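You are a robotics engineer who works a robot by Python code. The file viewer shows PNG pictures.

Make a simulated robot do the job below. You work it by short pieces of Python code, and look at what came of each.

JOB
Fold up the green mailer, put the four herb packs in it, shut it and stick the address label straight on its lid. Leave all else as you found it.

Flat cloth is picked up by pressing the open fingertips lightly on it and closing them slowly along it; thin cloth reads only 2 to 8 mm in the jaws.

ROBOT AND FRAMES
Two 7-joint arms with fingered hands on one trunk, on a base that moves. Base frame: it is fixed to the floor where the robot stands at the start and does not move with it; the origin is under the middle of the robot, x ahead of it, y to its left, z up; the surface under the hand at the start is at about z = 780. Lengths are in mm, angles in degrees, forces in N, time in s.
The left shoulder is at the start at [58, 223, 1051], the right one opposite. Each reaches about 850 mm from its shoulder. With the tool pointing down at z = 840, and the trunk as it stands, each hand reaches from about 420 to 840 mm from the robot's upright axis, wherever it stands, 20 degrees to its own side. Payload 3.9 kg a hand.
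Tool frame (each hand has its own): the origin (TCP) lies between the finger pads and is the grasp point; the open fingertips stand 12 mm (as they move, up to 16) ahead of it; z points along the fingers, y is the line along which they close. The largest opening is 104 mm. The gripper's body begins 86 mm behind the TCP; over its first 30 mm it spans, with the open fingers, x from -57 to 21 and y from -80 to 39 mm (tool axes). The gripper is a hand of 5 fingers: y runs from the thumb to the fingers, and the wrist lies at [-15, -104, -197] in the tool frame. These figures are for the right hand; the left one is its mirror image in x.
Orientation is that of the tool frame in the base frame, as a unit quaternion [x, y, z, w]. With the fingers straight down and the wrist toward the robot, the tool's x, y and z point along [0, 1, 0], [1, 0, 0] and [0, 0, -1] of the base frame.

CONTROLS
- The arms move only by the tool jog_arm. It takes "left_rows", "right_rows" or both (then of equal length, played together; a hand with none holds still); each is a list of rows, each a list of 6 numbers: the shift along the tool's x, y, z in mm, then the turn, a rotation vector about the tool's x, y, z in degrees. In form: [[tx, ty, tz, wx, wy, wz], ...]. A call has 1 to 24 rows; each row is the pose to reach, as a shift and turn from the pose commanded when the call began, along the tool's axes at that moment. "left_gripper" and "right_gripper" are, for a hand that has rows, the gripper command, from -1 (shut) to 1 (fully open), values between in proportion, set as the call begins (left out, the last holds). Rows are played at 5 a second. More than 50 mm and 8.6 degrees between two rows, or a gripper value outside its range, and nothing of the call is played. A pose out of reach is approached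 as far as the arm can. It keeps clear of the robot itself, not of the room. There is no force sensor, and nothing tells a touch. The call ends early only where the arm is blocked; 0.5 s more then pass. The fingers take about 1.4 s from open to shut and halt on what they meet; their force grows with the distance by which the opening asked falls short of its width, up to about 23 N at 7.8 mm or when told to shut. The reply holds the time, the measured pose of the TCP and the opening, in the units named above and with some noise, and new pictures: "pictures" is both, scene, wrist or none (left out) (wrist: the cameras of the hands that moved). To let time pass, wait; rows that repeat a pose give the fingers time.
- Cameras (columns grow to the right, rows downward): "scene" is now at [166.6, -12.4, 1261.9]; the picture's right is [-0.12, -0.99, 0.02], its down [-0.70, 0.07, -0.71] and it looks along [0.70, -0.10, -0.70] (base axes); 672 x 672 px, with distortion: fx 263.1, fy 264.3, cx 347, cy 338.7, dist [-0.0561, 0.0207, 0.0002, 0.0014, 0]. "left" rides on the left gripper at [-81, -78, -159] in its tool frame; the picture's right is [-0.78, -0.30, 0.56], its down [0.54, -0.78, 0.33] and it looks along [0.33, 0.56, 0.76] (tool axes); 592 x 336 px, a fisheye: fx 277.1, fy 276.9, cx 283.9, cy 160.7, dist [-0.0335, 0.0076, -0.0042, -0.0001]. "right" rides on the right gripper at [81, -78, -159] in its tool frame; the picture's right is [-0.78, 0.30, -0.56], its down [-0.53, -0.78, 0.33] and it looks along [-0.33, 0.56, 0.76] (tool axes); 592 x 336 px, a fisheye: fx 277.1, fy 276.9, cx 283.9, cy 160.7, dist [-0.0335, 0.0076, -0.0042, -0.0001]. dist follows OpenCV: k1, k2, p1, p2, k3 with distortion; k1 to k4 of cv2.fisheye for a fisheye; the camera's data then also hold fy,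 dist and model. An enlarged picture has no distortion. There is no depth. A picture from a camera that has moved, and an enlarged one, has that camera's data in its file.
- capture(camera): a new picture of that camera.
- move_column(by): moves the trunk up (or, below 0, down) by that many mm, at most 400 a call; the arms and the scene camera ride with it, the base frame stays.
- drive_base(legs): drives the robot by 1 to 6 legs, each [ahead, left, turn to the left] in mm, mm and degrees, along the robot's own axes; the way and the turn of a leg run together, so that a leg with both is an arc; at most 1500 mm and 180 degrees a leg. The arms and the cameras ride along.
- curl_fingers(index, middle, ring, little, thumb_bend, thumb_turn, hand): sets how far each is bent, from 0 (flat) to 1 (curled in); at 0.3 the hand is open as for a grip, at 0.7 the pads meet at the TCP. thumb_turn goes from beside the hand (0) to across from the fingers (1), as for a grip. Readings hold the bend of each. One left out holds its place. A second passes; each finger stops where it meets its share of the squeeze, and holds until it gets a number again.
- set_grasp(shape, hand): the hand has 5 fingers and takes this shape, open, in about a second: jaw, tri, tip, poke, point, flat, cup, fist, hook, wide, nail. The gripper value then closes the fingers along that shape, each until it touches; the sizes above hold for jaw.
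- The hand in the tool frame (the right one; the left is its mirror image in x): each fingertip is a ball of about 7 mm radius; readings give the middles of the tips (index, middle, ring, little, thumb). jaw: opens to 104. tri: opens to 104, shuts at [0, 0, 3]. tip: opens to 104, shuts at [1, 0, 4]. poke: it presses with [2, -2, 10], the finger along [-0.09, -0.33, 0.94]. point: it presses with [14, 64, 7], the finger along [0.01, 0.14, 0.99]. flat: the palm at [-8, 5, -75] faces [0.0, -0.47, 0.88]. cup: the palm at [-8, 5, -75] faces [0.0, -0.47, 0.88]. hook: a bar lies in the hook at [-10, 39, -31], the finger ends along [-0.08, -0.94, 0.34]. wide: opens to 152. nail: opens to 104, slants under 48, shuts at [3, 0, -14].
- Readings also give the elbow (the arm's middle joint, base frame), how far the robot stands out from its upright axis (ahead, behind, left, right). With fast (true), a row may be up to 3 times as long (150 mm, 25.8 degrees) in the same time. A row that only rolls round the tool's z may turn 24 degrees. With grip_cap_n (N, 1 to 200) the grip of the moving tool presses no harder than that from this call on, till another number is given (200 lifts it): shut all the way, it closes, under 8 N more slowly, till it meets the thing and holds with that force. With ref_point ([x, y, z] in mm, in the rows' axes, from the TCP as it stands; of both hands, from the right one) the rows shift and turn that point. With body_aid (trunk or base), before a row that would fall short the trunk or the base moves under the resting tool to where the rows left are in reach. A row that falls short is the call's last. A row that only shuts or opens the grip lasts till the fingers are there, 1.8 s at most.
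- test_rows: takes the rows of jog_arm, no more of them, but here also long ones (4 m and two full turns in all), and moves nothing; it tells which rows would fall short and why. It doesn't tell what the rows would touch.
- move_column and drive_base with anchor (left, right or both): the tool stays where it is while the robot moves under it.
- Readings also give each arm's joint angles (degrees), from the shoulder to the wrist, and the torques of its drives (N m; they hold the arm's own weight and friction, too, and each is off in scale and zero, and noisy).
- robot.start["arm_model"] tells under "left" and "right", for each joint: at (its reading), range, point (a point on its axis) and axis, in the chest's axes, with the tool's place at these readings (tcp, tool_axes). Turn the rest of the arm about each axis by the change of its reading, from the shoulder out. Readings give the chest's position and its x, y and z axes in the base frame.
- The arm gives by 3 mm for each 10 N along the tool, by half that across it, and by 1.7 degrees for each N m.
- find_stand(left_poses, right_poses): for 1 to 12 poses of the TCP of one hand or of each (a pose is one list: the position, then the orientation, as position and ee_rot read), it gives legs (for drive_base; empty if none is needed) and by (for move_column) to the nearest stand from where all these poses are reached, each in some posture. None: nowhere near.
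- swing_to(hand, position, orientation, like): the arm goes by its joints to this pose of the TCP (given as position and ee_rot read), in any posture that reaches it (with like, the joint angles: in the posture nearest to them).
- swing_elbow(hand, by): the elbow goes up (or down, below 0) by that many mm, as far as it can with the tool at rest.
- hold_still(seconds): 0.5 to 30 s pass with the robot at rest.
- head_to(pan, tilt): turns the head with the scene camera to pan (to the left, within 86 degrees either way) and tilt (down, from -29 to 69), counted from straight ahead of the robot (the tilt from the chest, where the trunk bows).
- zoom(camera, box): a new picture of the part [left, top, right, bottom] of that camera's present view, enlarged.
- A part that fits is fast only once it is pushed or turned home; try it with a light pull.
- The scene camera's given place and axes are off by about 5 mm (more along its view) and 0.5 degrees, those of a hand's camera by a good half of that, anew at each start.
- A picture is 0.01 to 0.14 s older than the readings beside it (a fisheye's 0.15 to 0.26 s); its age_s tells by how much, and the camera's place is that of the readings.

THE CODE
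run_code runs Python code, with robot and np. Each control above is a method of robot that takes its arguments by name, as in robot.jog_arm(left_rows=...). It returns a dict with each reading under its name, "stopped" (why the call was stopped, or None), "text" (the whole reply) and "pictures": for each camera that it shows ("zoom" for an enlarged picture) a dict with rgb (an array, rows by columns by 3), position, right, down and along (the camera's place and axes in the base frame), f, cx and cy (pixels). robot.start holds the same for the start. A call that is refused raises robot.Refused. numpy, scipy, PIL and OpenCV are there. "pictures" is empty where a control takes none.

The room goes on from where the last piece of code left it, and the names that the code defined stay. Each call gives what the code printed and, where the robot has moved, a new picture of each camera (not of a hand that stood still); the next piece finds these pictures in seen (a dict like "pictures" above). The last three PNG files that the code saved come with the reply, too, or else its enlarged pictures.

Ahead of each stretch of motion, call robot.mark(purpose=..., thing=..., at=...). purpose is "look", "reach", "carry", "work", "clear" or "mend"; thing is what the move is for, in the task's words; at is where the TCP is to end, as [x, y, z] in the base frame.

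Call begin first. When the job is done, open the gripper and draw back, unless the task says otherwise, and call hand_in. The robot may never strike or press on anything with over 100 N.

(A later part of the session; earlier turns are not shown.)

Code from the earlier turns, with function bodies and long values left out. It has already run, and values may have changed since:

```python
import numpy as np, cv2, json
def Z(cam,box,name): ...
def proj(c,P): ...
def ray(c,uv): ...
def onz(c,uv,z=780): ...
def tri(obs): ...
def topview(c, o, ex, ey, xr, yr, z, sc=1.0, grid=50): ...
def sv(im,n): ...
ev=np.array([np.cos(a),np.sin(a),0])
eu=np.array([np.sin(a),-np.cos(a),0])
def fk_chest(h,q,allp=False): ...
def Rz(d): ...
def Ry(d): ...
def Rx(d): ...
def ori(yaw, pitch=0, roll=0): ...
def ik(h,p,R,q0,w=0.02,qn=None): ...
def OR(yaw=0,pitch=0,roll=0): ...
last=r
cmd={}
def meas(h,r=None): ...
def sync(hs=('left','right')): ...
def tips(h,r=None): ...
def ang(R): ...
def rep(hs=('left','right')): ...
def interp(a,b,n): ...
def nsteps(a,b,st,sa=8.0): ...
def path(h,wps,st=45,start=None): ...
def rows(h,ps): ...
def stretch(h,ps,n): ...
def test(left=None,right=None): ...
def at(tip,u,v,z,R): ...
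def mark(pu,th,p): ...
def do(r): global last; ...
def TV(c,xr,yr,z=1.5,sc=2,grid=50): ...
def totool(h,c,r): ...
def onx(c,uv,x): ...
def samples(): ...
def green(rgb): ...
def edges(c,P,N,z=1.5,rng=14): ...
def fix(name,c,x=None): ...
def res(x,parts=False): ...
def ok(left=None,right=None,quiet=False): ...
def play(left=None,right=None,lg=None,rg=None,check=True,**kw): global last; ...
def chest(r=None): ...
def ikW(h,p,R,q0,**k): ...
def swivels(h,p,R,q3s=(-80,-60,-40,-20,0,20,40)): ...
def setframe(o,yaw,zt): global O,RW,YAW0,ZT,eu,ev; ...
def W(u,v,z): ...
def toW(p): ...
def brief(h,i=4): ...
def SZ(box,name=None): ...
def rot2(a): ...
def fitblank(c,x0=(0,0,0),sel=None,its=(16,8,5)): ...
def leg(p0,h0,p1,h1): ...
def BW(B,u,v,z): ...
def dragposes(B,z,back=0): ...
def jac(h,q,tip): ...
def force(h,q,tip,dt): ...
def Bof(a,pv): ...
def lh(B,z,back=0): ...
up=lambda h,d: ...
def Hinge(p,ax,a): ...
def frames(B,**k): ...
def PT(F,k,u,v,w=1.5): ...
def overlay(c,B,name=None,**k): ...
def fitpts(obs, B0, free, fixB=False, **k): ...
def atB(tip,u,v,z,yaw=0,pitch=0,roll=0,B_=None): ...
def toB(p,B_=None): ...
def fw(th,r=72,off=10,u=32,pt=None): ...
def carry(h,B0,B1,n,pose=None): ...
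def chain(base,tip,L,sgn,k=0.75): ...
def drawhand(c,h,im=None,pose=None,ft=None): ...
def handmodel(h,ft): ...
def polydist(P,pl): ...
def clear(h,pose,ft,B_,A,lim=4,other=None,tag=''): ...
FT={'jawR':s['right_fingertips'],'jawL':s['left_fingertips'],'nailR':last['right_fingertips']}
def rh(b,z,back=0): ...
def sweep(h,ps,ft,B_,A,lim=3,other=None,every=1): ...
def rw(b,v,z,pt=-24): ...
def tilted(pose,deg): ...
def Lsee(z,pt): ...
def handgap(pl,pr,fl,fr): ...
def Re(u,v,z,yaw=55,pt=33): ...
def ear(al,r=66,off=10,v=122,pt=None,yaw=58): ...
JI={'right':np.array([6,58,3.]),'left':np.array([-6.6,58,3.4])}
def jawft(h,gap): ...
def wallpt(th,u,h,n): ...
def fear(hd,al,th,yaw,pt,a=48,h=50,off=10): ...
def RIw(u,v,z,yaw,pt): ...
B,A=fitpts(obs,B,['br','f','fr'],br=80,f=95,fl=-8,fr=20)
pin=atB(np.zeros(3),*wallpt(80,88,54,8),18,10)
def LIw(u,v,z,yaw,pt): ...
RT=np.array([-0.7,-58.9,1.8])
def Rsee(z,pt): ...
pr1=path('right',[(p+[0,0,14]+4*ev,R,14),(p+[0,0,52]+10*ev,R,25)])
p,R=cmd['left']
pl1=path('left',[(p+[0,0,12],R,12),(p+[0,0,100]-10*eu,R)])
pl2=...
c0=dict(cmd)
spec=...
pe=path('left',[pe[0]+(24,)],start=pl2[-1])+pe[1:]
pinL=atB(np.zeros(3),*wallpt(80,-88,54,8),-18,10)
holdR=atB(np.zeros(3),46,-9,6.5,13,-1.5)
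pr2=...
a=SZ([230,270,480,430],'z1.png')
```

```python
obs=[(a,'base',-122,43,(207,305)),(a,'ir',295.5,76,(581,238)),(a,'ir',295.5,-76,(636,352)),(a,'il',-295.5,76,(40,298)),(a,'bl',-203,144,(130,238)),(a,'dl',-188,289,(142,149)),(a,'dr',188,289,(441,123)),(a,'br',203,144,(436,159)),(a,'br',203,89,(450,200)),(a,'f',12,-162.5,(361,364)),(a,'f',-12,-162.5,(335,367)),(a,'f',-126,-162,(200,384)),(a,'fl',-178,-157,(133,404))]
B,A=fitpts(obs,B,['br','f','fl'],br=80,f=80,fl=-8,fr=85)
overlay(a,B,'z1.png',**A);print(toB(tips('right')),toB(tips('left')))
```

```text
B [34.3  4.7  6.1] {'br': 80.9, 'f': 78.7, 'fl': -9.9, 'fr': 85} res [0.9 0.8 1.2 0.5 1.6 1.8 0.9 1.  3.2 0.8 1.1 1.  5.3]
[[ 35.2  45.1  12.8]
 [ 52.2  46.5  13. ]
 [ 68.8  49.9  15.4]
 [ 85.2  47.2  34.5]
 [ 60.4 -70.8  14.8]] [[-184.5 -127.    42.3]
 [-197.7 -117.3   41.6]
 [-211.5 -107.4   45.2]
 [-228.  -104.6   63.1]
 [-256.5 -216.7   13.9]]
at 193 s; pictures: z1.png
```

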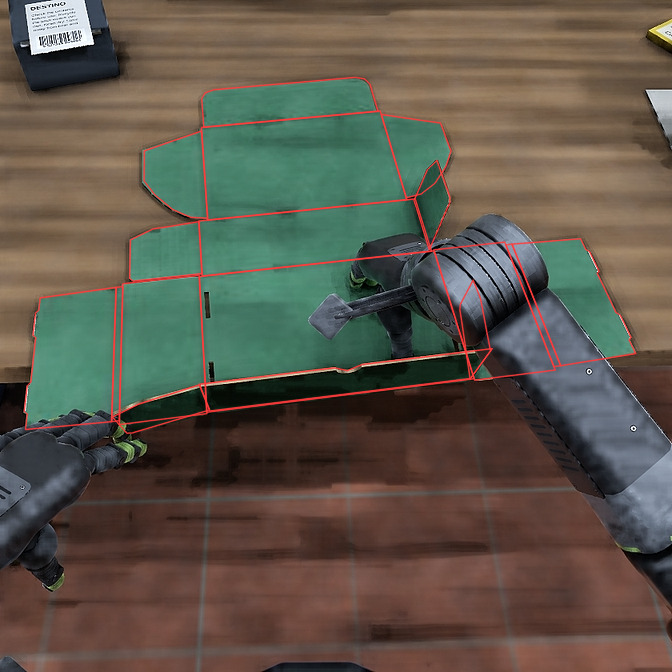

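```python
spec=[(6,90,26,10),(22,90,24,8),(38,90,24,7),(54,88,24,7),(70,86,24,8),(85,85,24,9),(99,84,24,10),(112,82,24,11),(123,80,24,12)]
pe=[fear('left',*x,a=50) for x in spec]
pe=path('left',[pe[0]+(20,)])+pe[1:]
pinL=atB(np.zeros(3),*wallpt(83,-88,54,8),-20,8)
print(handgap(pe+[pinL],None,FT['jawL'],FT['jawR']))
mark('work','left front ear of the mailer',pinL[0])
play(left=pe)
a1=SZ([240,290,400,420],'z2.png')
play(left=interp(cmd['left'],pinL,6)+[pinL],lg=-0.70); rep(['left'])
a=SZ([240,290,400,420],'z1.png')
```

```text
(37, 'palm', 'cam')
t 197.8 stopped None
left tcp [-45.3 -83.5  54.9] ypr [-14.    7.8   0. ] err [-0.6  0.9 -1.2] gap 20.2 bend [0.64, 0.7, 0.63, 0.63, 0.63, 1.0]
   tips [[-37.0, -68.2, 55.0], [-53.1, -70.6, 55.1], [-67.0, -60.8, 56.9], [-83.2, -56.7, 69.7], [-45.0, -90.2, 55.0]]
   q [13.7, 16.3, -38.5, 128.3, -2.4, -87.3, 31.2] elb [-293.4 -366.6   76.8] tq [11.35, -0.84, 3.1, 6.44, -0.31, 1.31, 0.04]
at 198 s; pictures: scene, left, z2.png, z1.png
```

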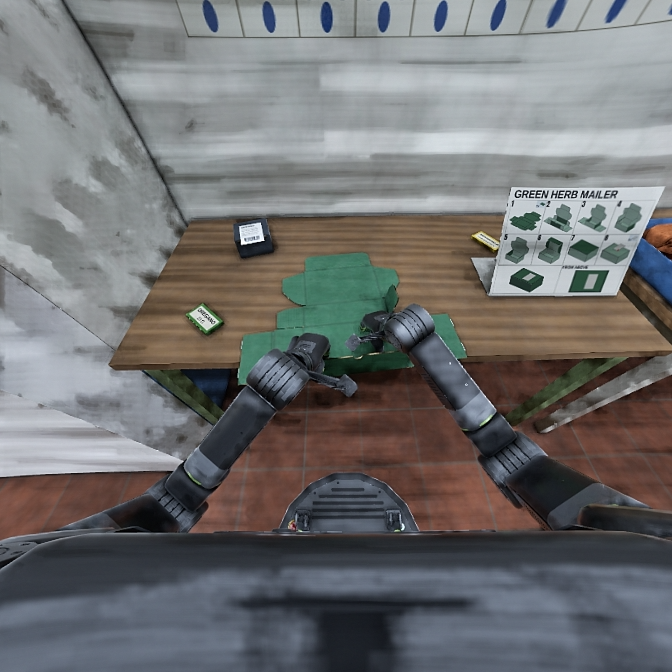

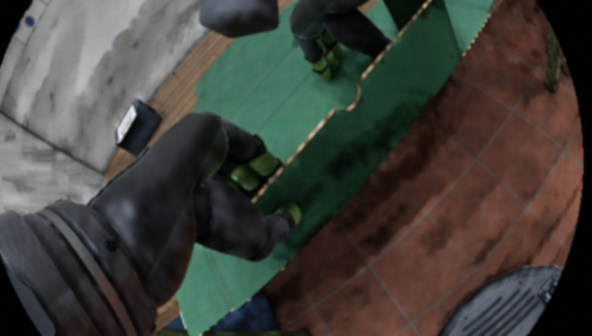

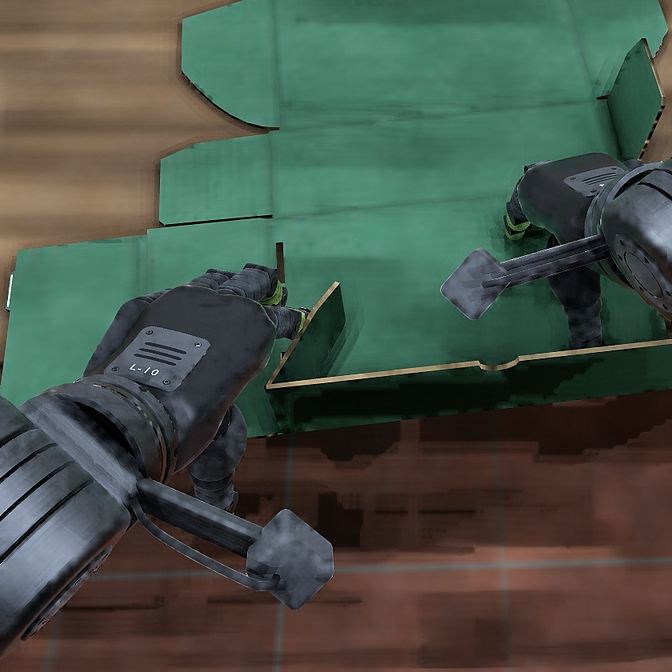

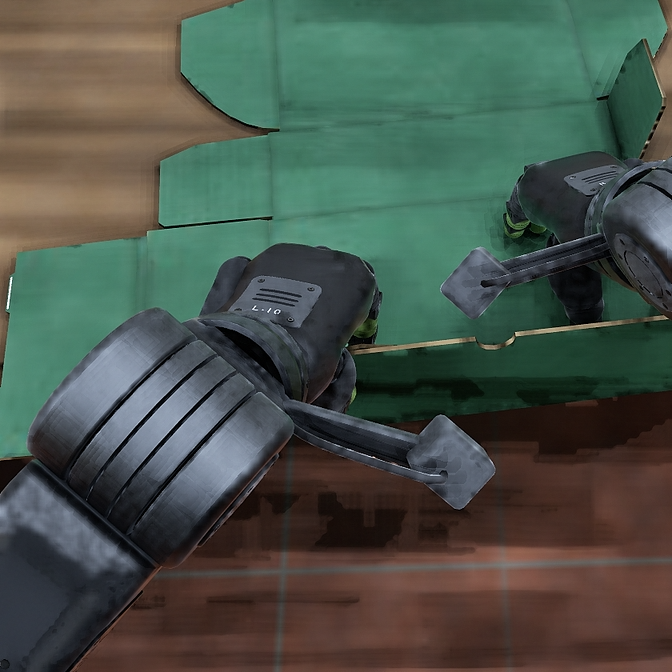

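```python
p,R=cmd['left']
mark('clear','left front ear of the mailer',p+[0,0,65])
play(left=path('left',[(p+[0,0,14]+4*ev,R,14),(p+[0,0,45]+8*ev,R,25),(p+[0,0,70]+14*ev-10*eu,R,30)]),lg=0.3)
do(robot.set_grasp(shape='nail',hand='left'))
THL=np.array([-0.8,-25.2,-14.4])
def Le(u,v,z,yaw=58,pt=33): return atB(THL,-u,v,z,-yaw,pt)
pl=path('left',[Le(200,20,125,40,18),Le(245,128,62)])
mark('reach','left back ear of the mailer',pl[-1][0])
play(left=pl,lg=-0.33)
tb=toB(tips('right')[4])[0]
def Rsee(z,pt): return atB(RT,tb[0],-70,z,10,pt)
ps=[Rsee(9,3)]+[tilted(Rsee(8,3),d) for d in (4,9,14,18,18)]
mark('work','green mailer',ps[-1][0])
play(right=ps); rep()
a=SZ([230,220,480,420],'z1.png'); lc=fix('left',robot.capture(camera='left')['pictures']['left'])
```

```text
t 206.7 stopped None
left tcp [-199.1  126.6   60.3] ypr [-51.8  33.2  -0.2] err [ 1.6  2.3 -3.3] gap 34.8 bend [0.69, 0.93, 0.95, 0.96, 0.47, 1.0]
   tips [[-188.0, 132.6, 85.6], [-227.6, 116.1, 98.0], [-244.1, 123.2, 103.1], [-253.9, 131.3, 107.8], [-221.9, 106.2, 59.4]]
   q [31.9, 29.3, -12.3, 71.4, 91.2, -55.5, -65.3] elb [-365.4 -286.7  150.8] tq [18.14, 7.11, 4.16, 5.81, 0.63, 0.59, 0.01]
right tcp [82.9 -7.4 23.1] ypr [15.5 19.6 -5.2] err [-1.9  0.5  0.4] gap 96.1 bend [0.3, 0.3, 0.3, 0.32, 0.38, 0.98]
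   tips [[60.7, 45.3, 39.1], [77.0, 49.1, 39.8], [93.5, 52.8, 44.1], [108.8, 48.3, 62.9], [100.5, -60.5, 2.1]]
   q [14.2, 17.2, -37.3, 113.5, -6.3, -61.4, 26.1] elb [ 316.3 -383.5   82.8] tq [6.81, -0.13, 1.25, 3.69, -0.02, 0.95, 0.21]
at 208 s; pictures: scene, right, left, z1.png
```

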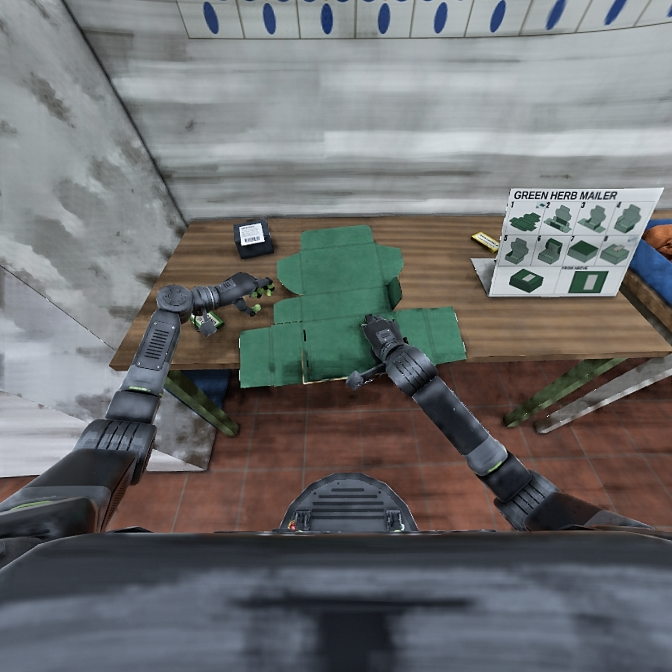

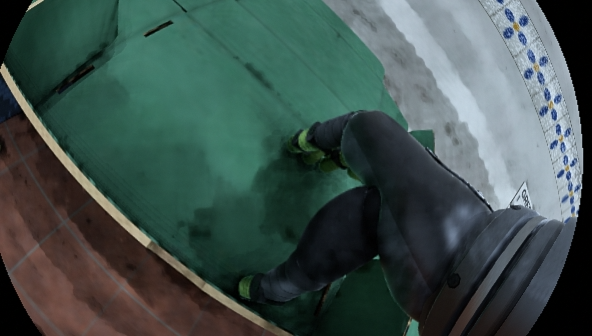

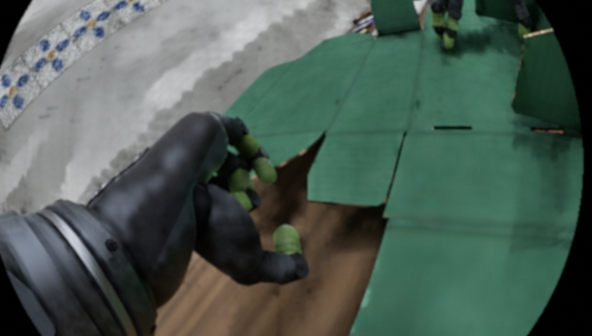

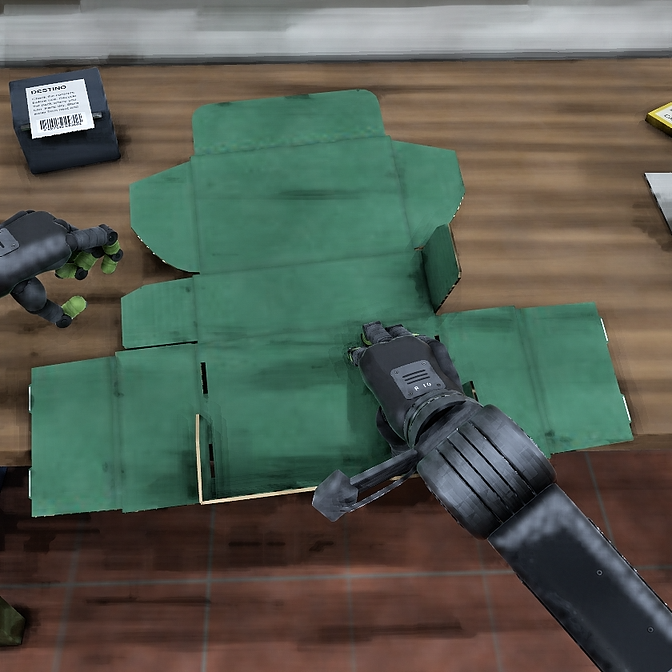

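```python
obs=[(a,'base',-122,43,(204,377)),(a,'ir',295.5,76,(595,304)),(a,'ir',295.5,-76,(633,441)),(a,'il',-295.5,76,(32,367)),(a,'il',-295.5,-76,(32,515)),(a,'bl',-203,144,(122,297)),(a,'dl',-188,289,(131,184)),(a,'dr',188,289,(456,151)),(a,'tk',-113,323,(192,156)),(a,'br',203,144,(449,225)),(a,'f',-126,-162,(201,502)),(a,'fl',-203,-144,(198,415)),
(lc,'base',-122,43,(452,128)),(lc,'bl',-203,144,(308,202)),(lc,'bl',-178,157,(308,174)),(lc,'b',-126,83,(405,131))]
Bt,At=fitpts(obs,B,['tilt','b','lid','f','fl'],tilt=17,b=-2,f=79,fl=85,fr=85,br=81)
overlay(a,Bt,'z1.png',**At);overlay(lc,Bt,'z2.png',**At)
F=frames(Bt,**At);B=Bt.copy()
for k,u,v in [('bl',-203,89),('bl',-195,128),('bl',-203,144)]: print(k,toB(PT(F,k,u,v,0)))
```

```text
B [33.5  5.3  5.4] {'tilt': 16.6, 'b': -0.1, 'f': 77.1, 'fl': 92.2, 'fr': 85, 'br': 81, 'lid': -3.3} res [0.3 1.2 0.6 0.5 0.6 1.2 0.4 0.7 3.2 0.1 1.8 0.1 0.7 2.6 0.7 1.2]
bl [[-203.4   84.8   31.7]]
bl [[-195.6  122.2   42.9]]
bl [[-203.6  137.6   47.2]]
at 208 s; pictures: z1.png, z2.png
```

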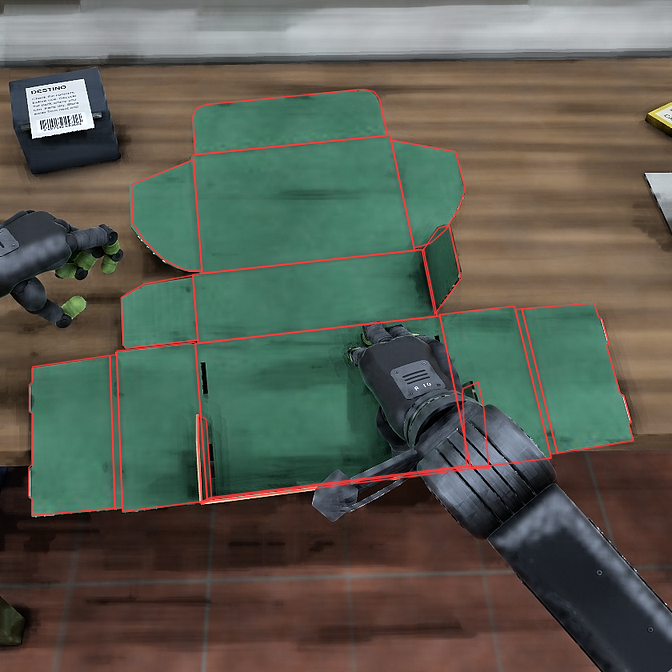

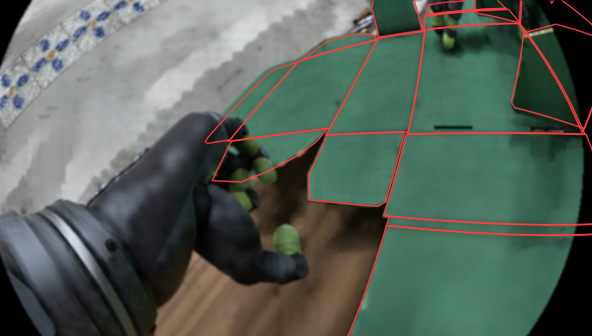

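```python
def earL(al,r=66,off=10,v=122,pt=None,yaw=58):
    t=np.radians(al); pt=np.interp(al,[25,100],[42,12]) if pt is None else pt
    return Le(126+r*np.cos(t)+off*np.sin(t),v,1.5+r*np.sin(t)-off*np.cos(t),yaw,pt)
pl=path('left',[Le(228,120,32,58,44),Le(193,122,30.5,58,44)+(15,)])
sweep('left',pl,FT['nailL'],Bt,At,lim=1)
A=dict(At,tilt=0,b=0,lid=0)
als=[38,50,62,74,86,98,110,122,134,146,156,163,165]
pe=[earL(x,r=66 if x<125 else 64) for x in als]
holdR=atB(np.zeros(3),48,-11,6.5,11,-1.5)
print(handgap(pe,[holdR],FT['nailL'],FT['jawR']),ok(left=pl+pe))
mark('work','left back ear of the mailer',pe[-1][0])
play(left=pl); brief('left')
play(path('left',[earL(28)],st=3),[tilted(Rsee(8,3),d) for d in (13,8,3)]+[Rsee(10,1),holdR,holdR])
play(left=pe+[pe[-1]]*3); rep()
a=SZ([250,250,430,400],'z1.png')
```

```text
4 [-148.  126.   38.] middleM-bl:1 middleD-bl:1
(88, 'cam', 'cam') True
left err [ 1.6 -0.6 -2.1] tip [-169.3  106.    28.9] ypr [-52.6  43.9  -0.1] [17.61, 5.41, 3.21, 6.21, 0.75, 0.21, -0.04] [-1.9, -26.1, -16.0]
t 219.2 stopped None
left tcp [-24.2 139.6  18.4] ypr [-52.5  12.   -0.1] err [-1.   1.7 -0.5] gap 34.5 bend [0.69, 0.93, 0.95, 0.96, 0.48, 1.0]
   tips [[-6.4, 150.4, 37.5], [-40.5, 138.9, 64.0], [-54.9, 147.6, 71.9], [-63.1, 156.9, 77.3], [-45.2, 121.2, 28.0]]
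   q [46.2, 12.8, -35.0, 64.4, 56.8, -53.9, -33.2] elb [-265.6 -210.6  170.4] tq [20.94, 0.55, 3.99, 5.8, 0.29, 0.69, -0.02]
right tcp [78.   5.6 14.2] ypr [16.4  0.8 -0.1] err [-4.3  6.7  7.7] gap 104.0 bend [0.3, 0.29, 0.3, 0.32, 0.3, 0.97]
   tips [[55.8, 60.7, 11.6], [72.2, 66.6, 11.4], [88.6, 69.4, 14.1], [103.8, 71.4, 33.4], [94.7, -51.3, 11.7]]
   q [26.0, 12.5, -34.9, 103.3, 11.4, -79.3, 20.8] elb [ 293.4 -320.3  103.6] tq [3.24, 1.19, -0.22, -0.58, 0.61, -2.12, 0.01]
at 219 s; pictures: scene, right, left, z1.png
```

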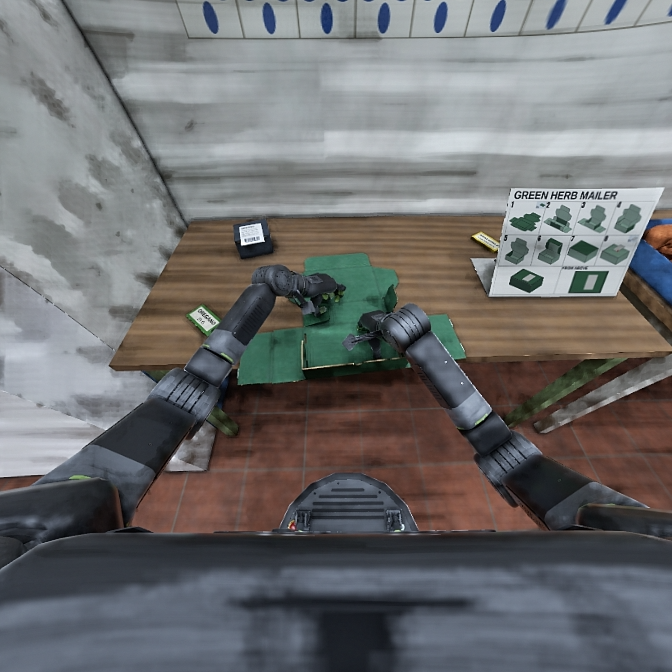

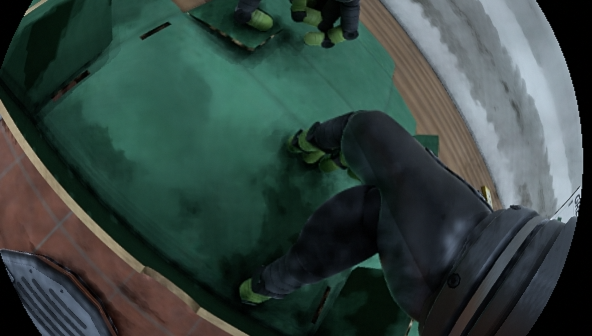

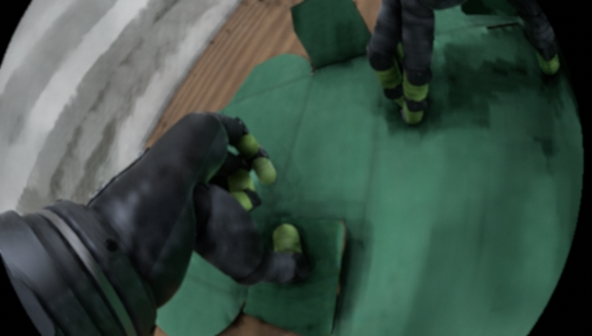

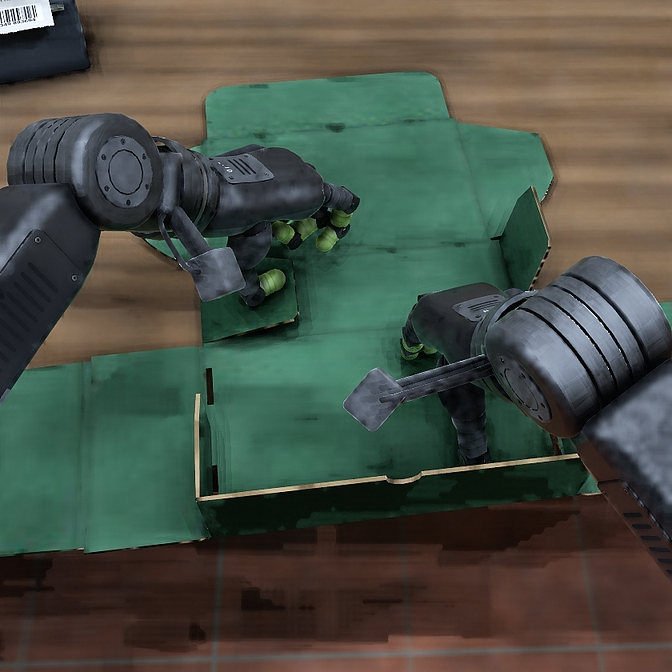

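```python
obs=[(a,'base',-122,43,(210,386)),(a,'sl',-210,83,(91,357)),(a,'sl',-210,-83,(85,552)),(a,'dr',188,289,(537,134)),(a,'tk',-113,323,(205,139)),(a,'f',-126,-162,(198,498)),(a,'f',12,-162.5,(421,472)),(a,'br',203,144,(533,185))]
B,A=fitpts(obs,B,['f','br'],f=79,fl=92,fr=85,br=81,bl=160)
NP=np.array([-1.5,0,-14.3])
FT['nailLshut']=[[-2,8,-14]]+FT['nailL'][1:4]+[[-1,-9,-14]]
def Bpose(th,al=90,h=58,a_=58,yaw=-84,roll=None,dr=0,pt=0):
    t=np.radians(th);q=np.radians(al);n=a_*np.sin(q);k=1+dr/82
    roll=np.interp(th,[20,90],[0,16]) if roll is None else roll
    return atB(NP,-(126+a_*np.cos(q)),81.5+k*(h*np.cos(t)-n*np.sin(t)),1.5+k*(h*np.sin(t)+n*np.cos(t)),yaw-(al-90)*0,pt,roll)
for rl in (16,-16):
    p,R=Bpose(90,roll=rl);print(rl,toB(toW(p+R@[15,-104,-197])))
```

```text
B [32.   7.2  5.8] {'f': 78.5, 'fl': 92, 'fr': 85, 'br': 79.2, 'bl': 160} res [0.7 0.6 1.  0.9 1.  1.9 2.2 0.9]
16 [[-225.8  -21.7  239.7]]
-16 [[-236.4   78.5  230.6]]
at 219 s; pictures: none, as the robot has not moved
```

```python
pl=[earL(x,r=64) for x in (150,130,110)]+path('left',[atB(THL,-138,134,62,-72,4),atB(THL,-146,137,60,-84,0)],start=earL(110,r=64))
sweep('left',pl,FT['nailL'],B,[dict(A,bl=x) for x in [150,130,110]+[88]*(len(pl)-3)],lim=1)
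ths=[0,6,14,24,35,46,57,68,78,85,89]
pw=[Bpose(t,dr=-1) for t in ths]
p,R=cmd['right']; holdR=atB(np.zeros(3),8,-16,7,11,-1.2)
pr=path('right',[(p+[0,0,16],R),(holdR[0]+[0,0,16],holdR[1]),holdR+(8,)])
print('wall');sweep('left',pw,FT['nailLshut'],B,[dict(A,bl=90,b=t) for t in ths],lim=2)
clear('right',holdR,FT['jawR'],B,dict(A,bl=90,b=90),lim=6)
print(handgap(pl,pr,FT['nailL'],FT['jawR']),handgap(pw,[holdR],FT['nailLshut'],FT['jawR']),ok(pl+pw,pr))
```

```text
1 [-51. 137.  48.] thumbT-bl:1
2 [-72. 135.  56.] thumbT-bl:1
3 [-80. 136.  54.] thumbD-bl:-9 thumbT-bl:-3
4 [-88. 137.  52.] thumbT-bl:-8 thumbD-bl:-0
5 [-95. 138.  49.] thumbT-bl:-0
6 [-99. 136.  47.] middleM-bl:0 middleD-bl:0
7 [-103.  135.   46.] middleM-bl:-2 middleD-bl:-2
wall
0 [-108.  134.   44.] middleM-bl:-6 middleD-bl:-6 thumbT-bl:-1 indexT-bl:-0
1 [-107.  128.   50.] middleM-bl:-5 middleD-bl:-5 thumbT-bl:-1 indexT-bl:-0
2 [-106.  118.   57.] middleM-bl:-4 middleD-bl:-4 thumbT-bl:-1 indexT-bl:-0
3 [-105.  106.   63.] middleM-bl:-4 middleD-bl:-4 thumbT-bl:-1 indexT-bl:-0
4 [-104.   92.   67.] middleM-bl:-4 middleD-bl:-4 thumbT-bl:-1 indexT-bl:-0
5 [-102.   77.   68.] middleM-bl:-4 middleD-bl:-4 thumbT-bl:-1 indexT-bl:-0
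6 [-101.   62.   67.] middleM-bl:-5 middleD-bl:-5 thumbT-bl:-1 indexT-bl:-0
7 [-99.  48.  62.] middleM-bl:-6 middleD-bl:-6 thumbT-bl:-1 indexT-bl:-0
8 [-98.  36.  56.] middleM-bl:-7 middleD-bl:-7 thumbT-bl:-1 indexT-bl:-1
9 [-97.  29.  50.] middleM-bl:-9 middleD-bl:-9 thumbT-bl:-1 indexT-bl:-1 ringM-bl:1
10 [-97.  25.  46.] middleM-bl:-9 middleD-bl:-9 thumbT-bl:-1 indexT-bl:-1 ringM-bl:0
 indexT-base:-7 middleT-base:-7 middleT-table:-5 thumbT-base:-5 ringT-base:-5 indexT-table:-4 ringT-table:-2 middleD-base:-2 thumbT-f:-1
(95, 'cam', 'cam') (52, 'indexP', 'indexP') True
at 219 s; pictures: scene
```

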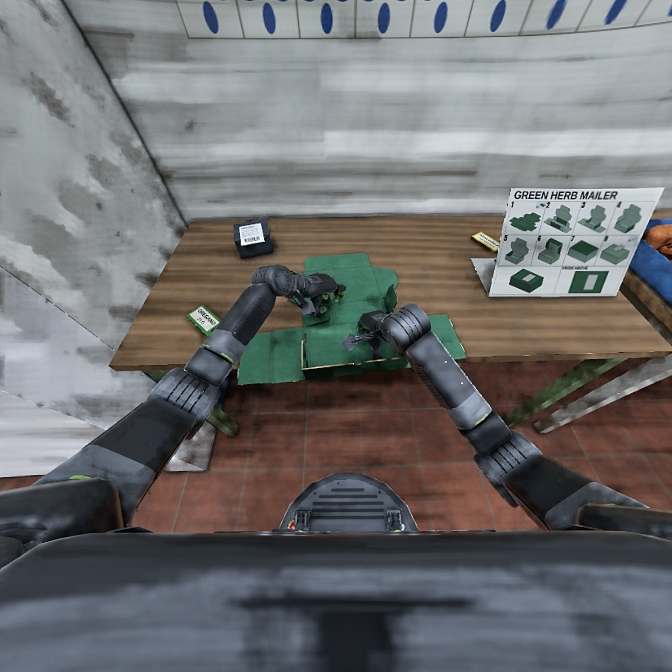

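```python
pl=[earL(x,r=64) for x in (150,130,110)]+path('left',[atB(THL,-136,128,70,-64,8),atB(np.zeros(3),-124,132,108,-80,0)],start=earL(110,r=64))
NP=np.array([0,0,3.])
ths=[0,6,14,24,35,46,57,68,78,85,89]
def Bp(t,**k): return Bpose(t,h=54,a_=54,**k)
pw=[Bp(t,dr=-1) for t in ths]
sweep('left',pw,jawft('left',3),B,[dict(A,bl=90,b=t) for t in ths],lim=1)
print(handgap(pw,[holdR],jawft('left',3),FT['jawR']),ok(pl+[Bp(0)]+pw,pr))
mark('reach','left back ear of the mailer',Bp(0)[0])
play(pl,pr)
do(robot.set_grasp(shape='jaw',hand='left'))
a=SZ([250,250,430,400],'z1.png'); rep()
```

```text
0 [-107.  129.   58.] middleT-bl:-1 thumbT-bl:-0 indexT-bl:1
1 [-107.  123.   63.] middleT-bl:-1 thumbT-bl:-0 indexT-bl:1 ringT-bl:1
2 [-106.  114.   69.] middleT-bl:-1 thumbT-bl:-0 ringT-bl:0 indexT-bl:1
3 [-104.  102.   75.] middleT-bl:-1 ringT-bl:-1 thumbT-bl:-0 indexT-bl:1
4 [-103.   88.   79.] ringT-bl:-1 middleT-bl:-1 thumbT-bl:-0 indexT-bl:1
5 [-101.   74.   80.] ringT-bl:-2 middleT-bl:-1 thumbT-bl:-0 indexT-bl:1
6 [-100.   59.   78.] ringT-bl:-2 middleT-bl:-1 thumbT-bl:-0 indexT-bl:1
7 [-99.  46.  74.] ringT-bl:-2 middleT-bl:-1 thumbT-bl:-0 indexT-bl:1
8 [-97.  34.  68.] ringT-bl:-2 middleT-bl:-1 thumbT-bl:-0 indexT-bl:0
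9 [-97.  26.  62.] ringT-bl:-2 middleT-bl:-1 thumbT-bl:-0 littleT-bl:-0 indexT-bl:0
10 [-96.  23.  59.] ringT-bl:-2 middleT-bl:-1 littleT-bl:-1 thumbT-bl:-0 indexT-bl:0
(62, 'indexP', 'indexP') True
t 222.8 stopped None
left tcp [-103.7  126.   106.6] ypr [-74.1   0.2  -0.2] err [ 1.2  0.1 -1.4] gap 99.6 bend [0.32, 0.32, 0.35, 0.39, 0.33, 0.97]
   tips [[-46.7, 137.0, 103.5], [-52.0, 152.2, 102.1], [-60.5, 165.8, 104.4], [-68.4, 182.0, 121.3], [-159.6, 109.2, 104.1]]
   q [61.5, 19.5, -37.6, 59.2, 72.1, -81.0, -51.4] elb [-302.5 -167.9  245.4] tq [24.38, 1.19, 4.85, 4.69, 0.55, 0.62, -0.08]
right tcp [39.7 -6.9 13.8] ypr [16.5  0.8 -0.3] err [-1.9  0.9  6.8] gap 104.0 bend [0.3, 0.3, 0.3, 0.32, 0.3, 0.97]
   tips [[17.4, 48.0, 11.2], [33.5, 51.5, 11.3], [50.1, 56.9, 13.8], [65.2, 58.9, 33.1], [56.4, -63.5, 11.2]]
   q [30.8, 13.0, -45.3, 102.4, 11.0, -79.7, 30.7] elb [ 296.2 -300.5  111.4] tq [5.29, 0.56, 0.69, -0.74, 0.27, -0.36, 0.06]
at 223 s; pictures: scene, right, left, z1.png
```

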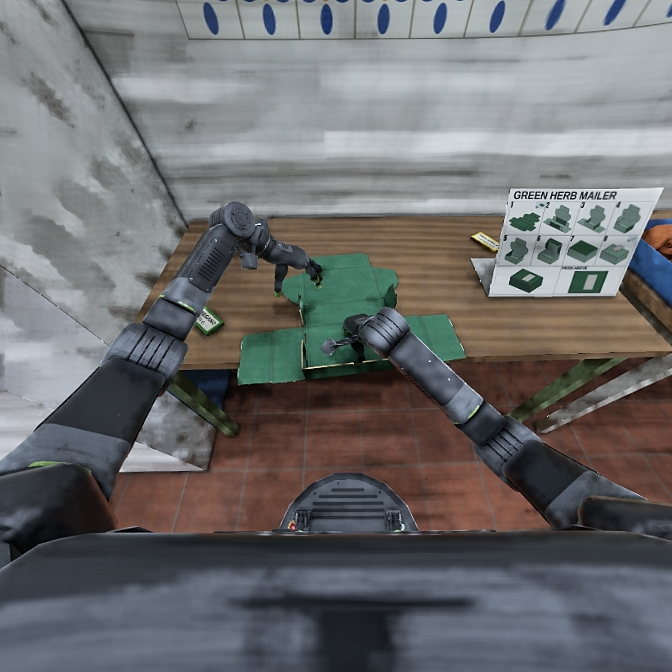

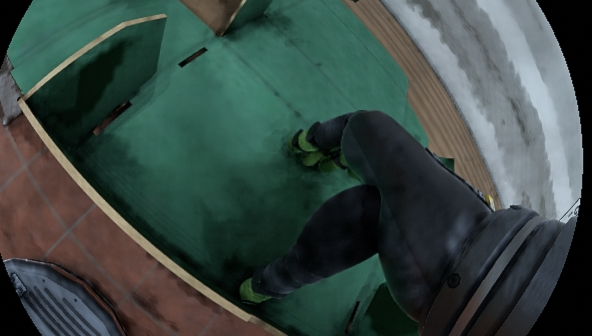

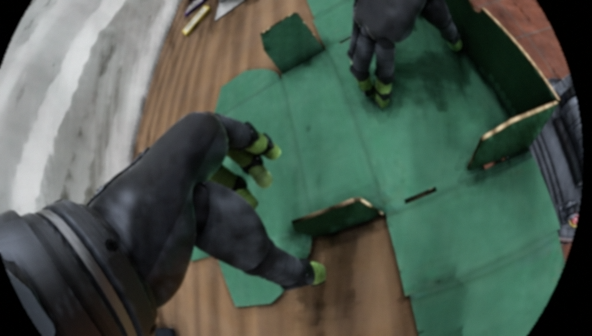

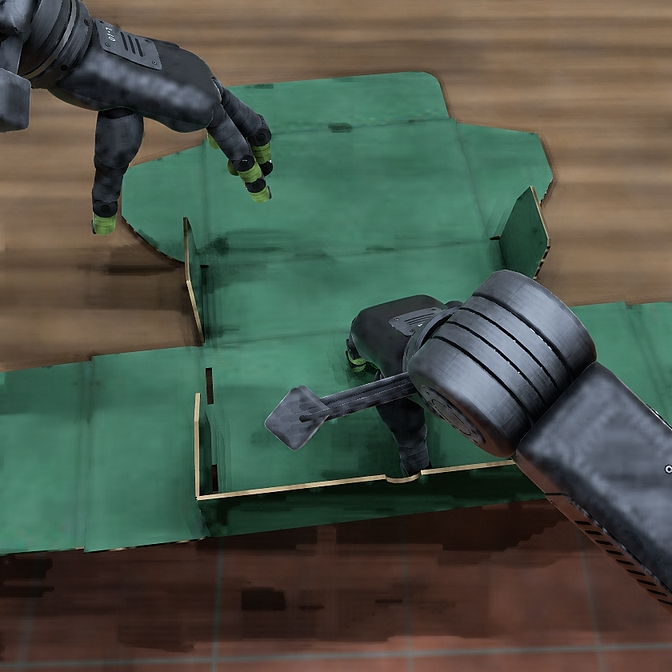

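```python
g=Bp(0)
play(left=path('left',[g+(14,)])+[g]*3,lg=-1); rep(['left'])
mark('work','back wall of the mailer',pw[-1][0])
play(left=pw[1:6]); rep()
a=SZ([230,210,460,410],'z1.png')
```

```text
t 224.8 stopped None
left tcp [-106.7  129.4   59.4] ypr [-78.    0.1   0. ] err [0.5 0.2 0.9] gap 47.2 bend [0.52, 0.53, 0.51, 0.54, 0.51, 1.0]
   tips [[-76.6, 130.6, 54.9], [-80.1, 145.8, 55.1], [-80.4, 162.5, 59.6], [-86.4, 177.5, 71.7], [-138.2, 123.0, 56.5]]
   q [60.2, 17.1, -38.0, 50.9, 72.8, -78.6, -61.8] elb [-291.9 -167.8  235.4] tq [24.35, 1.74, 4.1, 5.02, 0.54, 0.46, -0.02]
t 226.7 stopped None
left tcp [-100.5   73.9   81.2] ypr [-78.1  -0.1   5.9] err [ 1.  -0.   1.3] gap 0.5 bend [0.71, 0.72, 0.71, 0.72, 0.69, 1.0]
   tips [[-96.8, 66.4, 77.5], [-100.4, 86.0, 80.0], [-102.8, 101.2, 83.0], [-107.3, 115.3, 98.7], [-106.5, 73.3, 80.3]]
   q [50.3, 25.6, -37.5, 79.8, 68.9, -78.0, -48.1] elb [-336.1 -212.2  200.4] tq [20.36, 2.69, 5.24, 4.78, 0.58, 0.71, 0.05]
right tcp [39.5 -5.8 13.2] ypr [16.7  0.6 -0.4] err [-2.1  2.   6.2] gap 97.8 bend [0.3, 0.29, 0.3, 0.32, 0.35, 0.97]
   tips [[17.0, 49.1, 10.4], [32.8, 56.1, 9.8], [49.7, 58.0, 13.0], [64.8, 60.1, 32.4], [56.9, -62.7, 11.7]]
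   q [30.9, 13.0, -45.2, 102.3, 11.3, -79.7, 30.6] elb [ 297.  -295.4  114. ] tq [6.34, 0.32, 1.26, 0.01, 0.16, -0.36, 0.01]
at 227 s; pictures: scene, right, left, z1.png
```

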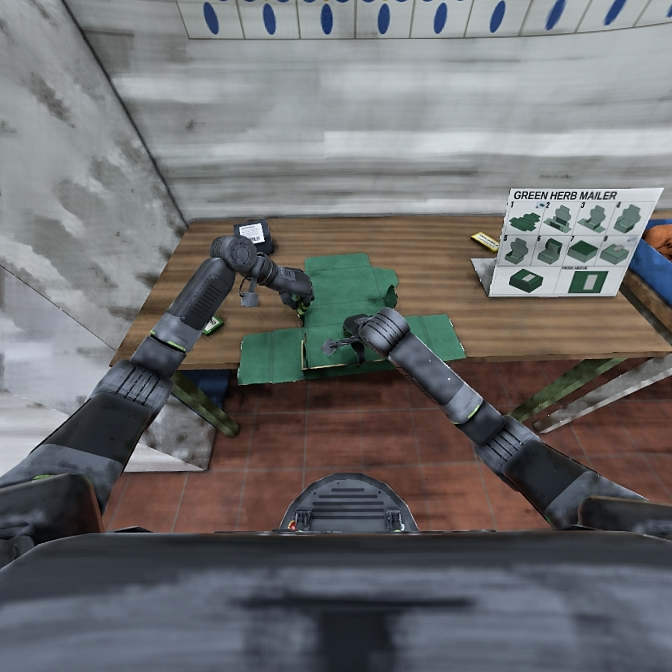

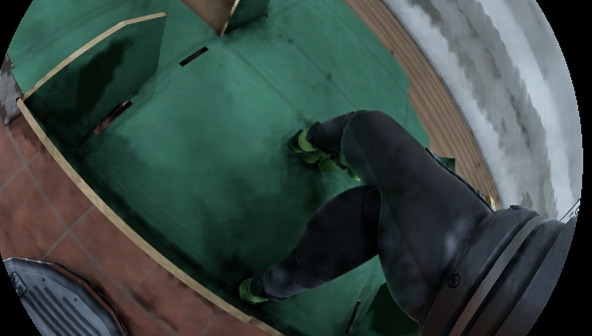

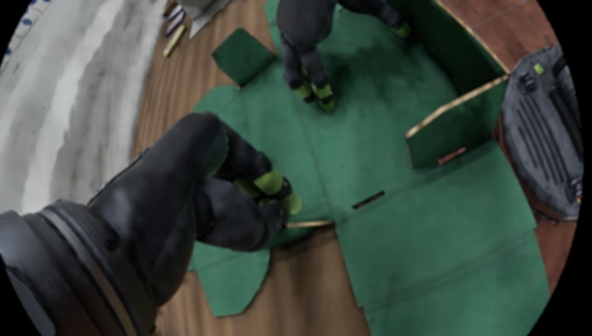

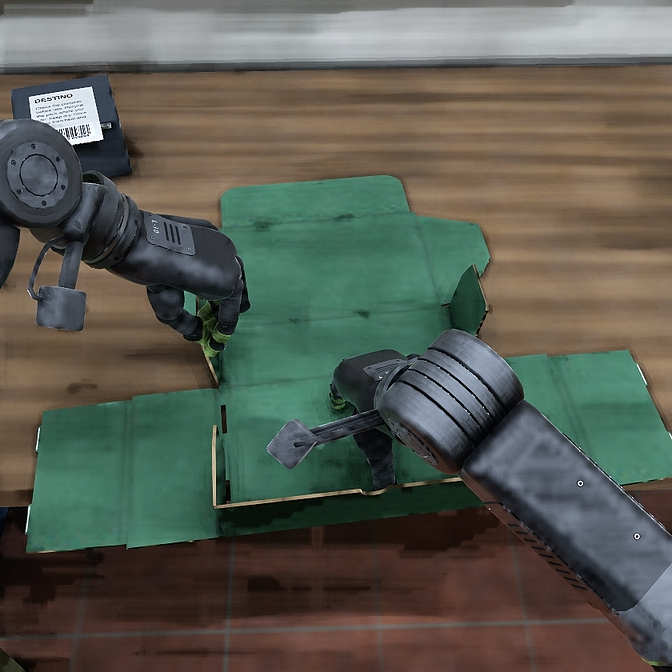

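```python
def grip(h,val,**kw):
    return play(**{h:[cmd[h]],h[0]+'g':val},check=False,**kw)
mark('mend','left back ear of the mailer',g[0])
hi=(g[0]+[0,0,36],g[1])
play(left=path('left',[(cmd['left'][0]+[0,0,12],cmd['left'][1]),hi+(22,)]),lg=-0.2); print(last['left_finger_gap'])
play(left=path('left',[g+(18,)])); print(last['left_finger_gap'])
grip('left',-1); rep(['left'])
a=SZ([250,250,430,400],'z1.png')
```

```text
40.6
40.6
t 233.2 stopped None
left tcp [-106.9  129.4   56.9] ypr [-78.3   0.1  -0.1] err [ 0.3  0.2 -1.6] gap 0.0 bend [0.7, 0.7, 0.72, 0.72, 0.69, 1.0]
   tips [[-101.9, 124.1, 53.0], [-101.9, 141.2, 53.2], [-112.3, 155.1, 57.2], [-113.2, 172.0, 67.8], [-114.3, 127.5, 54.9]]
   q [60.1, 16.7, -37.4, 50.3, 72.4, -78.8, -62.4] elb [-289.  -167.1  232.9] tq [25.33, 1.83, 4.65, 4.78, 0.34, 0.63, -0.04]
at 233 s; pictures: scene, left, z1.png
```

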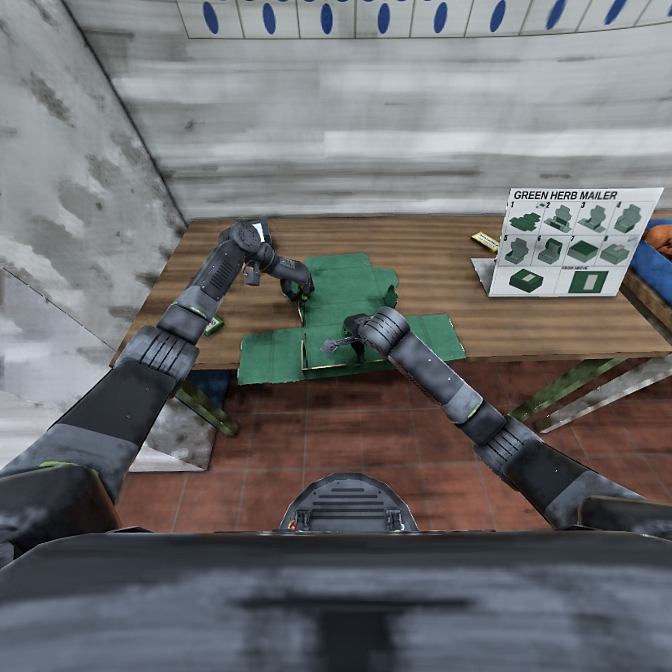

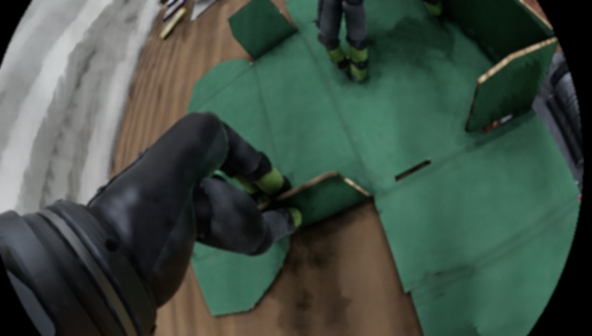

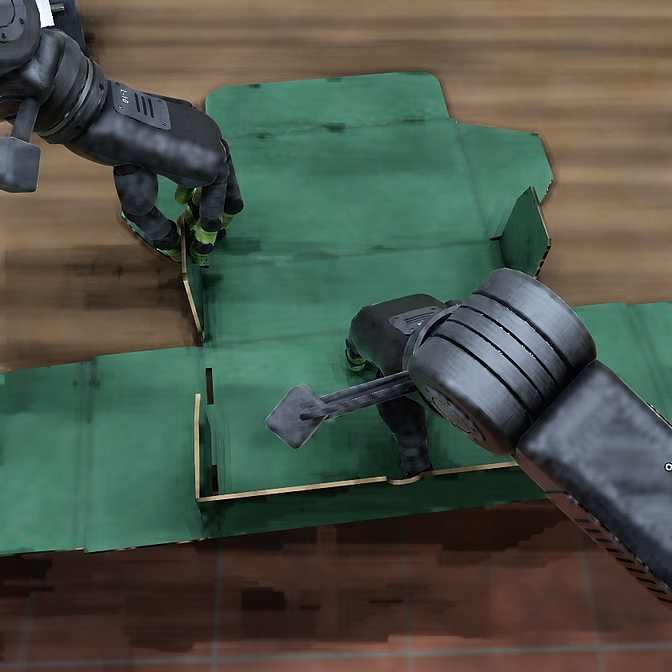

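```python
print(last['left_fingertips'])
do(robot.curl_fingers(ring=0.58,little=0.55,hand='left')); print(last['left_fingertips'],last['left_bend'],last['left_finger_gap'])
mark('work','back wall of the mailer',pw[-1][0])
play(left=pw[1:5]); rep()
a=SZ([230,190,460,410],'z1.png')
```

```text
[[-6.2, 3.8, 3.9], [10.6, 7.3, 3.7], [26.3, -0.1, -0.3], [43.0, 2.5, -11.0], [-0.3, -7.6, 2.0]]
[[-6.2, 3.8, 3.9], [10.6, 7.3, 3.7], [26.5, 12.9, -1.2], [44.2, 16.4, -10.9], [-0.3, -7.6, 2.0]] [0.7, 0.7, 0.67, 0.64, 0.69, 1.0] 0.0
t 235.4 stopped None
left tcp [-104.    90.1   76.7] ypr [-78.    0.    3.7] err [-1.1  1.7 -2.1] gap 0.0 bend [0.7, 0.71, 0.65, 0.61, 0.69, 1.0]
   tips [[-99.1, 85.0, 72.4], [-100.4, 102.3, 74.3], [-95.7, 119.1, 79.1], [-93.0, 136.8, 91.0], [-111.4, 88.3, 74.7]]
   q [52.8, 23.5, -36.9, 72.9, 70.0, -79.3, -51.2] elb [-328.2 -200.2  208.8] tq [27.03, -0.33, 6.88, 6.81, 1.41, 0.58, 0.22]
right tcp [38.  -5.5 15.9] ypr [17.2  0.9 -0. ] err [-3.6  2.4  8.9] gap 94.8 bend [0.3, 0.35, 0.3, 0.32, 0.35, 0.97]
   tips [[15.0, 49.2, 13.4], [31.7, 47.5, 12.3], [47.7, 58.5, 15.8], [62.9, 60.6, 35.1], [55.9, -62.2, 14.1]]
   q [31.0, 13.0, -45.2, 102.7, 11.4, -79.5, 30.4] elb [ 297.  -295.4  114. ] tq [3.86, 3.01, 0.89, -2.36, -0.01, -1.34, -0.03]
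at 236 s; pictures: scene, left, z1.png
```

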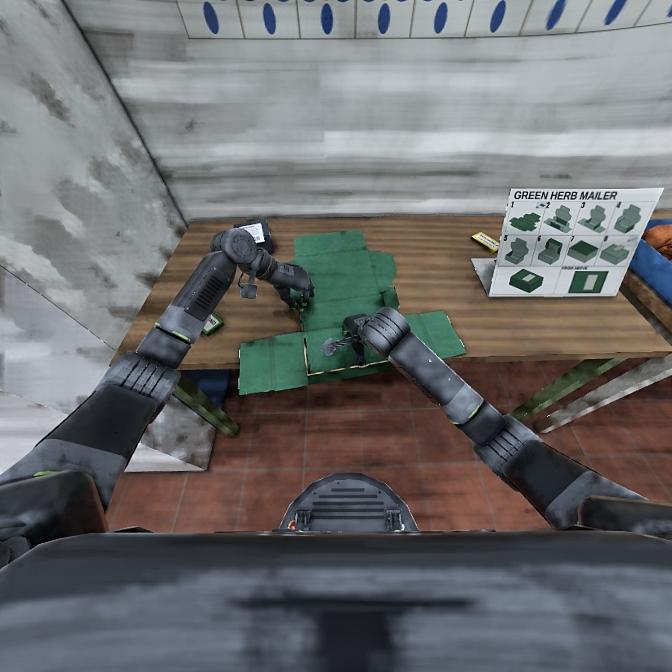

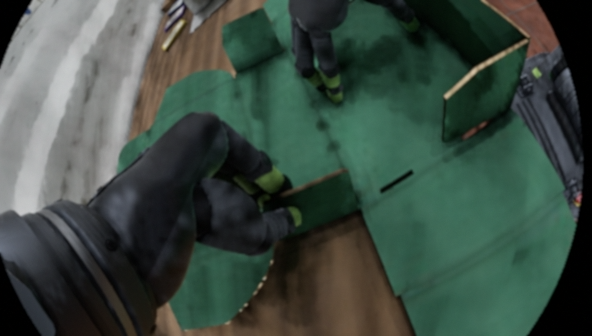

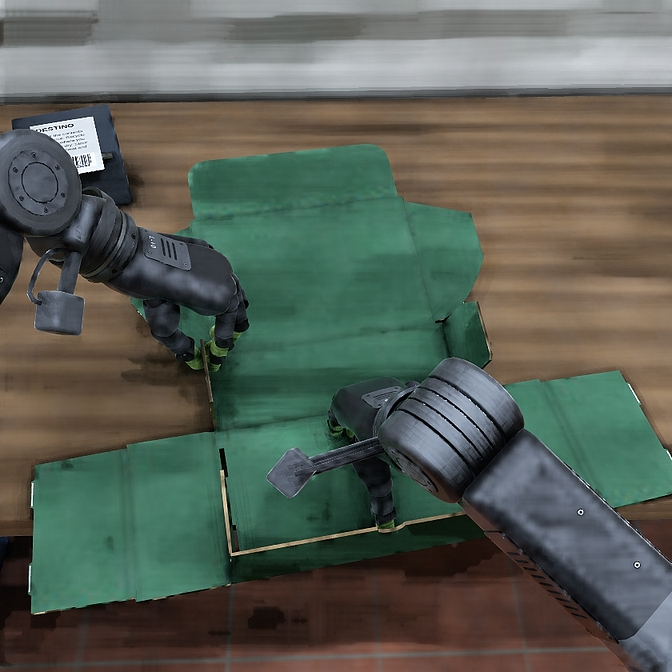

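```python
lc=fix('left',seen['left'])
obs=[(a,'base',-122,43,(223,460)),(a,'il',-295.5,76,(35,465)),(a,'il',-295.5,-76,(32,613)),(a,'ir',295.5,76,(620,371)),(a,'sr',210,83,(538,380)),(a,'dr',188,289,(470,213)),(a,'tk',-113,323,(190,223)),(a,'tk',113,323,(400,197)),(a,'f',-126,-162,(231,553)),(a,'br',203,144,(475,301)),(a,'b',126,162,(443,321)),
(lc,'base',-122,43,(397,181)),(lc,'f',-126,-162,(528,40)),(lc,'bl',-203,89,(346,169)),(lc,'sl',-210,83,(397,297))]
Bt,At=fitpts(obs,B,['b','lid','f','br','bl','tilt'],f=79,fl=92,fr=85,br=81,bl=90,b=20)
overlay(a,Bt,'z1.png',**At);overlay(lc,Bt,'z2.png',**At)
F=frames(Bt,**At)
def local(F,k,p): return (np.array(p)-F[k][:3,3])@F[k][:3,:3]
print(local(F,'bl',tips('left')),toB(tips('right'),Bt))
print(force('left',last['left_joint angles'],[0,0,0],np.array(last['left_joint torques'])-[22.3,2,5,4.8,.55,.65,0]))
```

```text
B [33.7 -0.9 10. ] {'f': 78.0, 'fl': 92, 'fr': 85, 'br': 80.6, 'bl': 91.9, 'b': 21.5, 'lid': -4.8, 'tilt': -0.4} res [3.5 2.5 0.5 2.2 1.6 0.3 4.2 2.5 4.7 2.5 0.5 0.2 1.2 0.6 3.2]
[[-183.6  131.7    9.8]
 [-179.3  148.4   11.6]
 [-178.3  164.9   19.2]
 [-183.5  185.    24.7]
 [-183.4  137.6   -1.8]] [[ -9.6  52.6  13.4]
 [  6.5  48.   12.3]
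 [ 24.1  56.   15.8]
 [ 39.5  55.5  35.1]
 [ 11.3 -64.2  14.1]]
[ 0.1  3.  -8.1]
at 236 s; pictures: z1.png, z2.png
```

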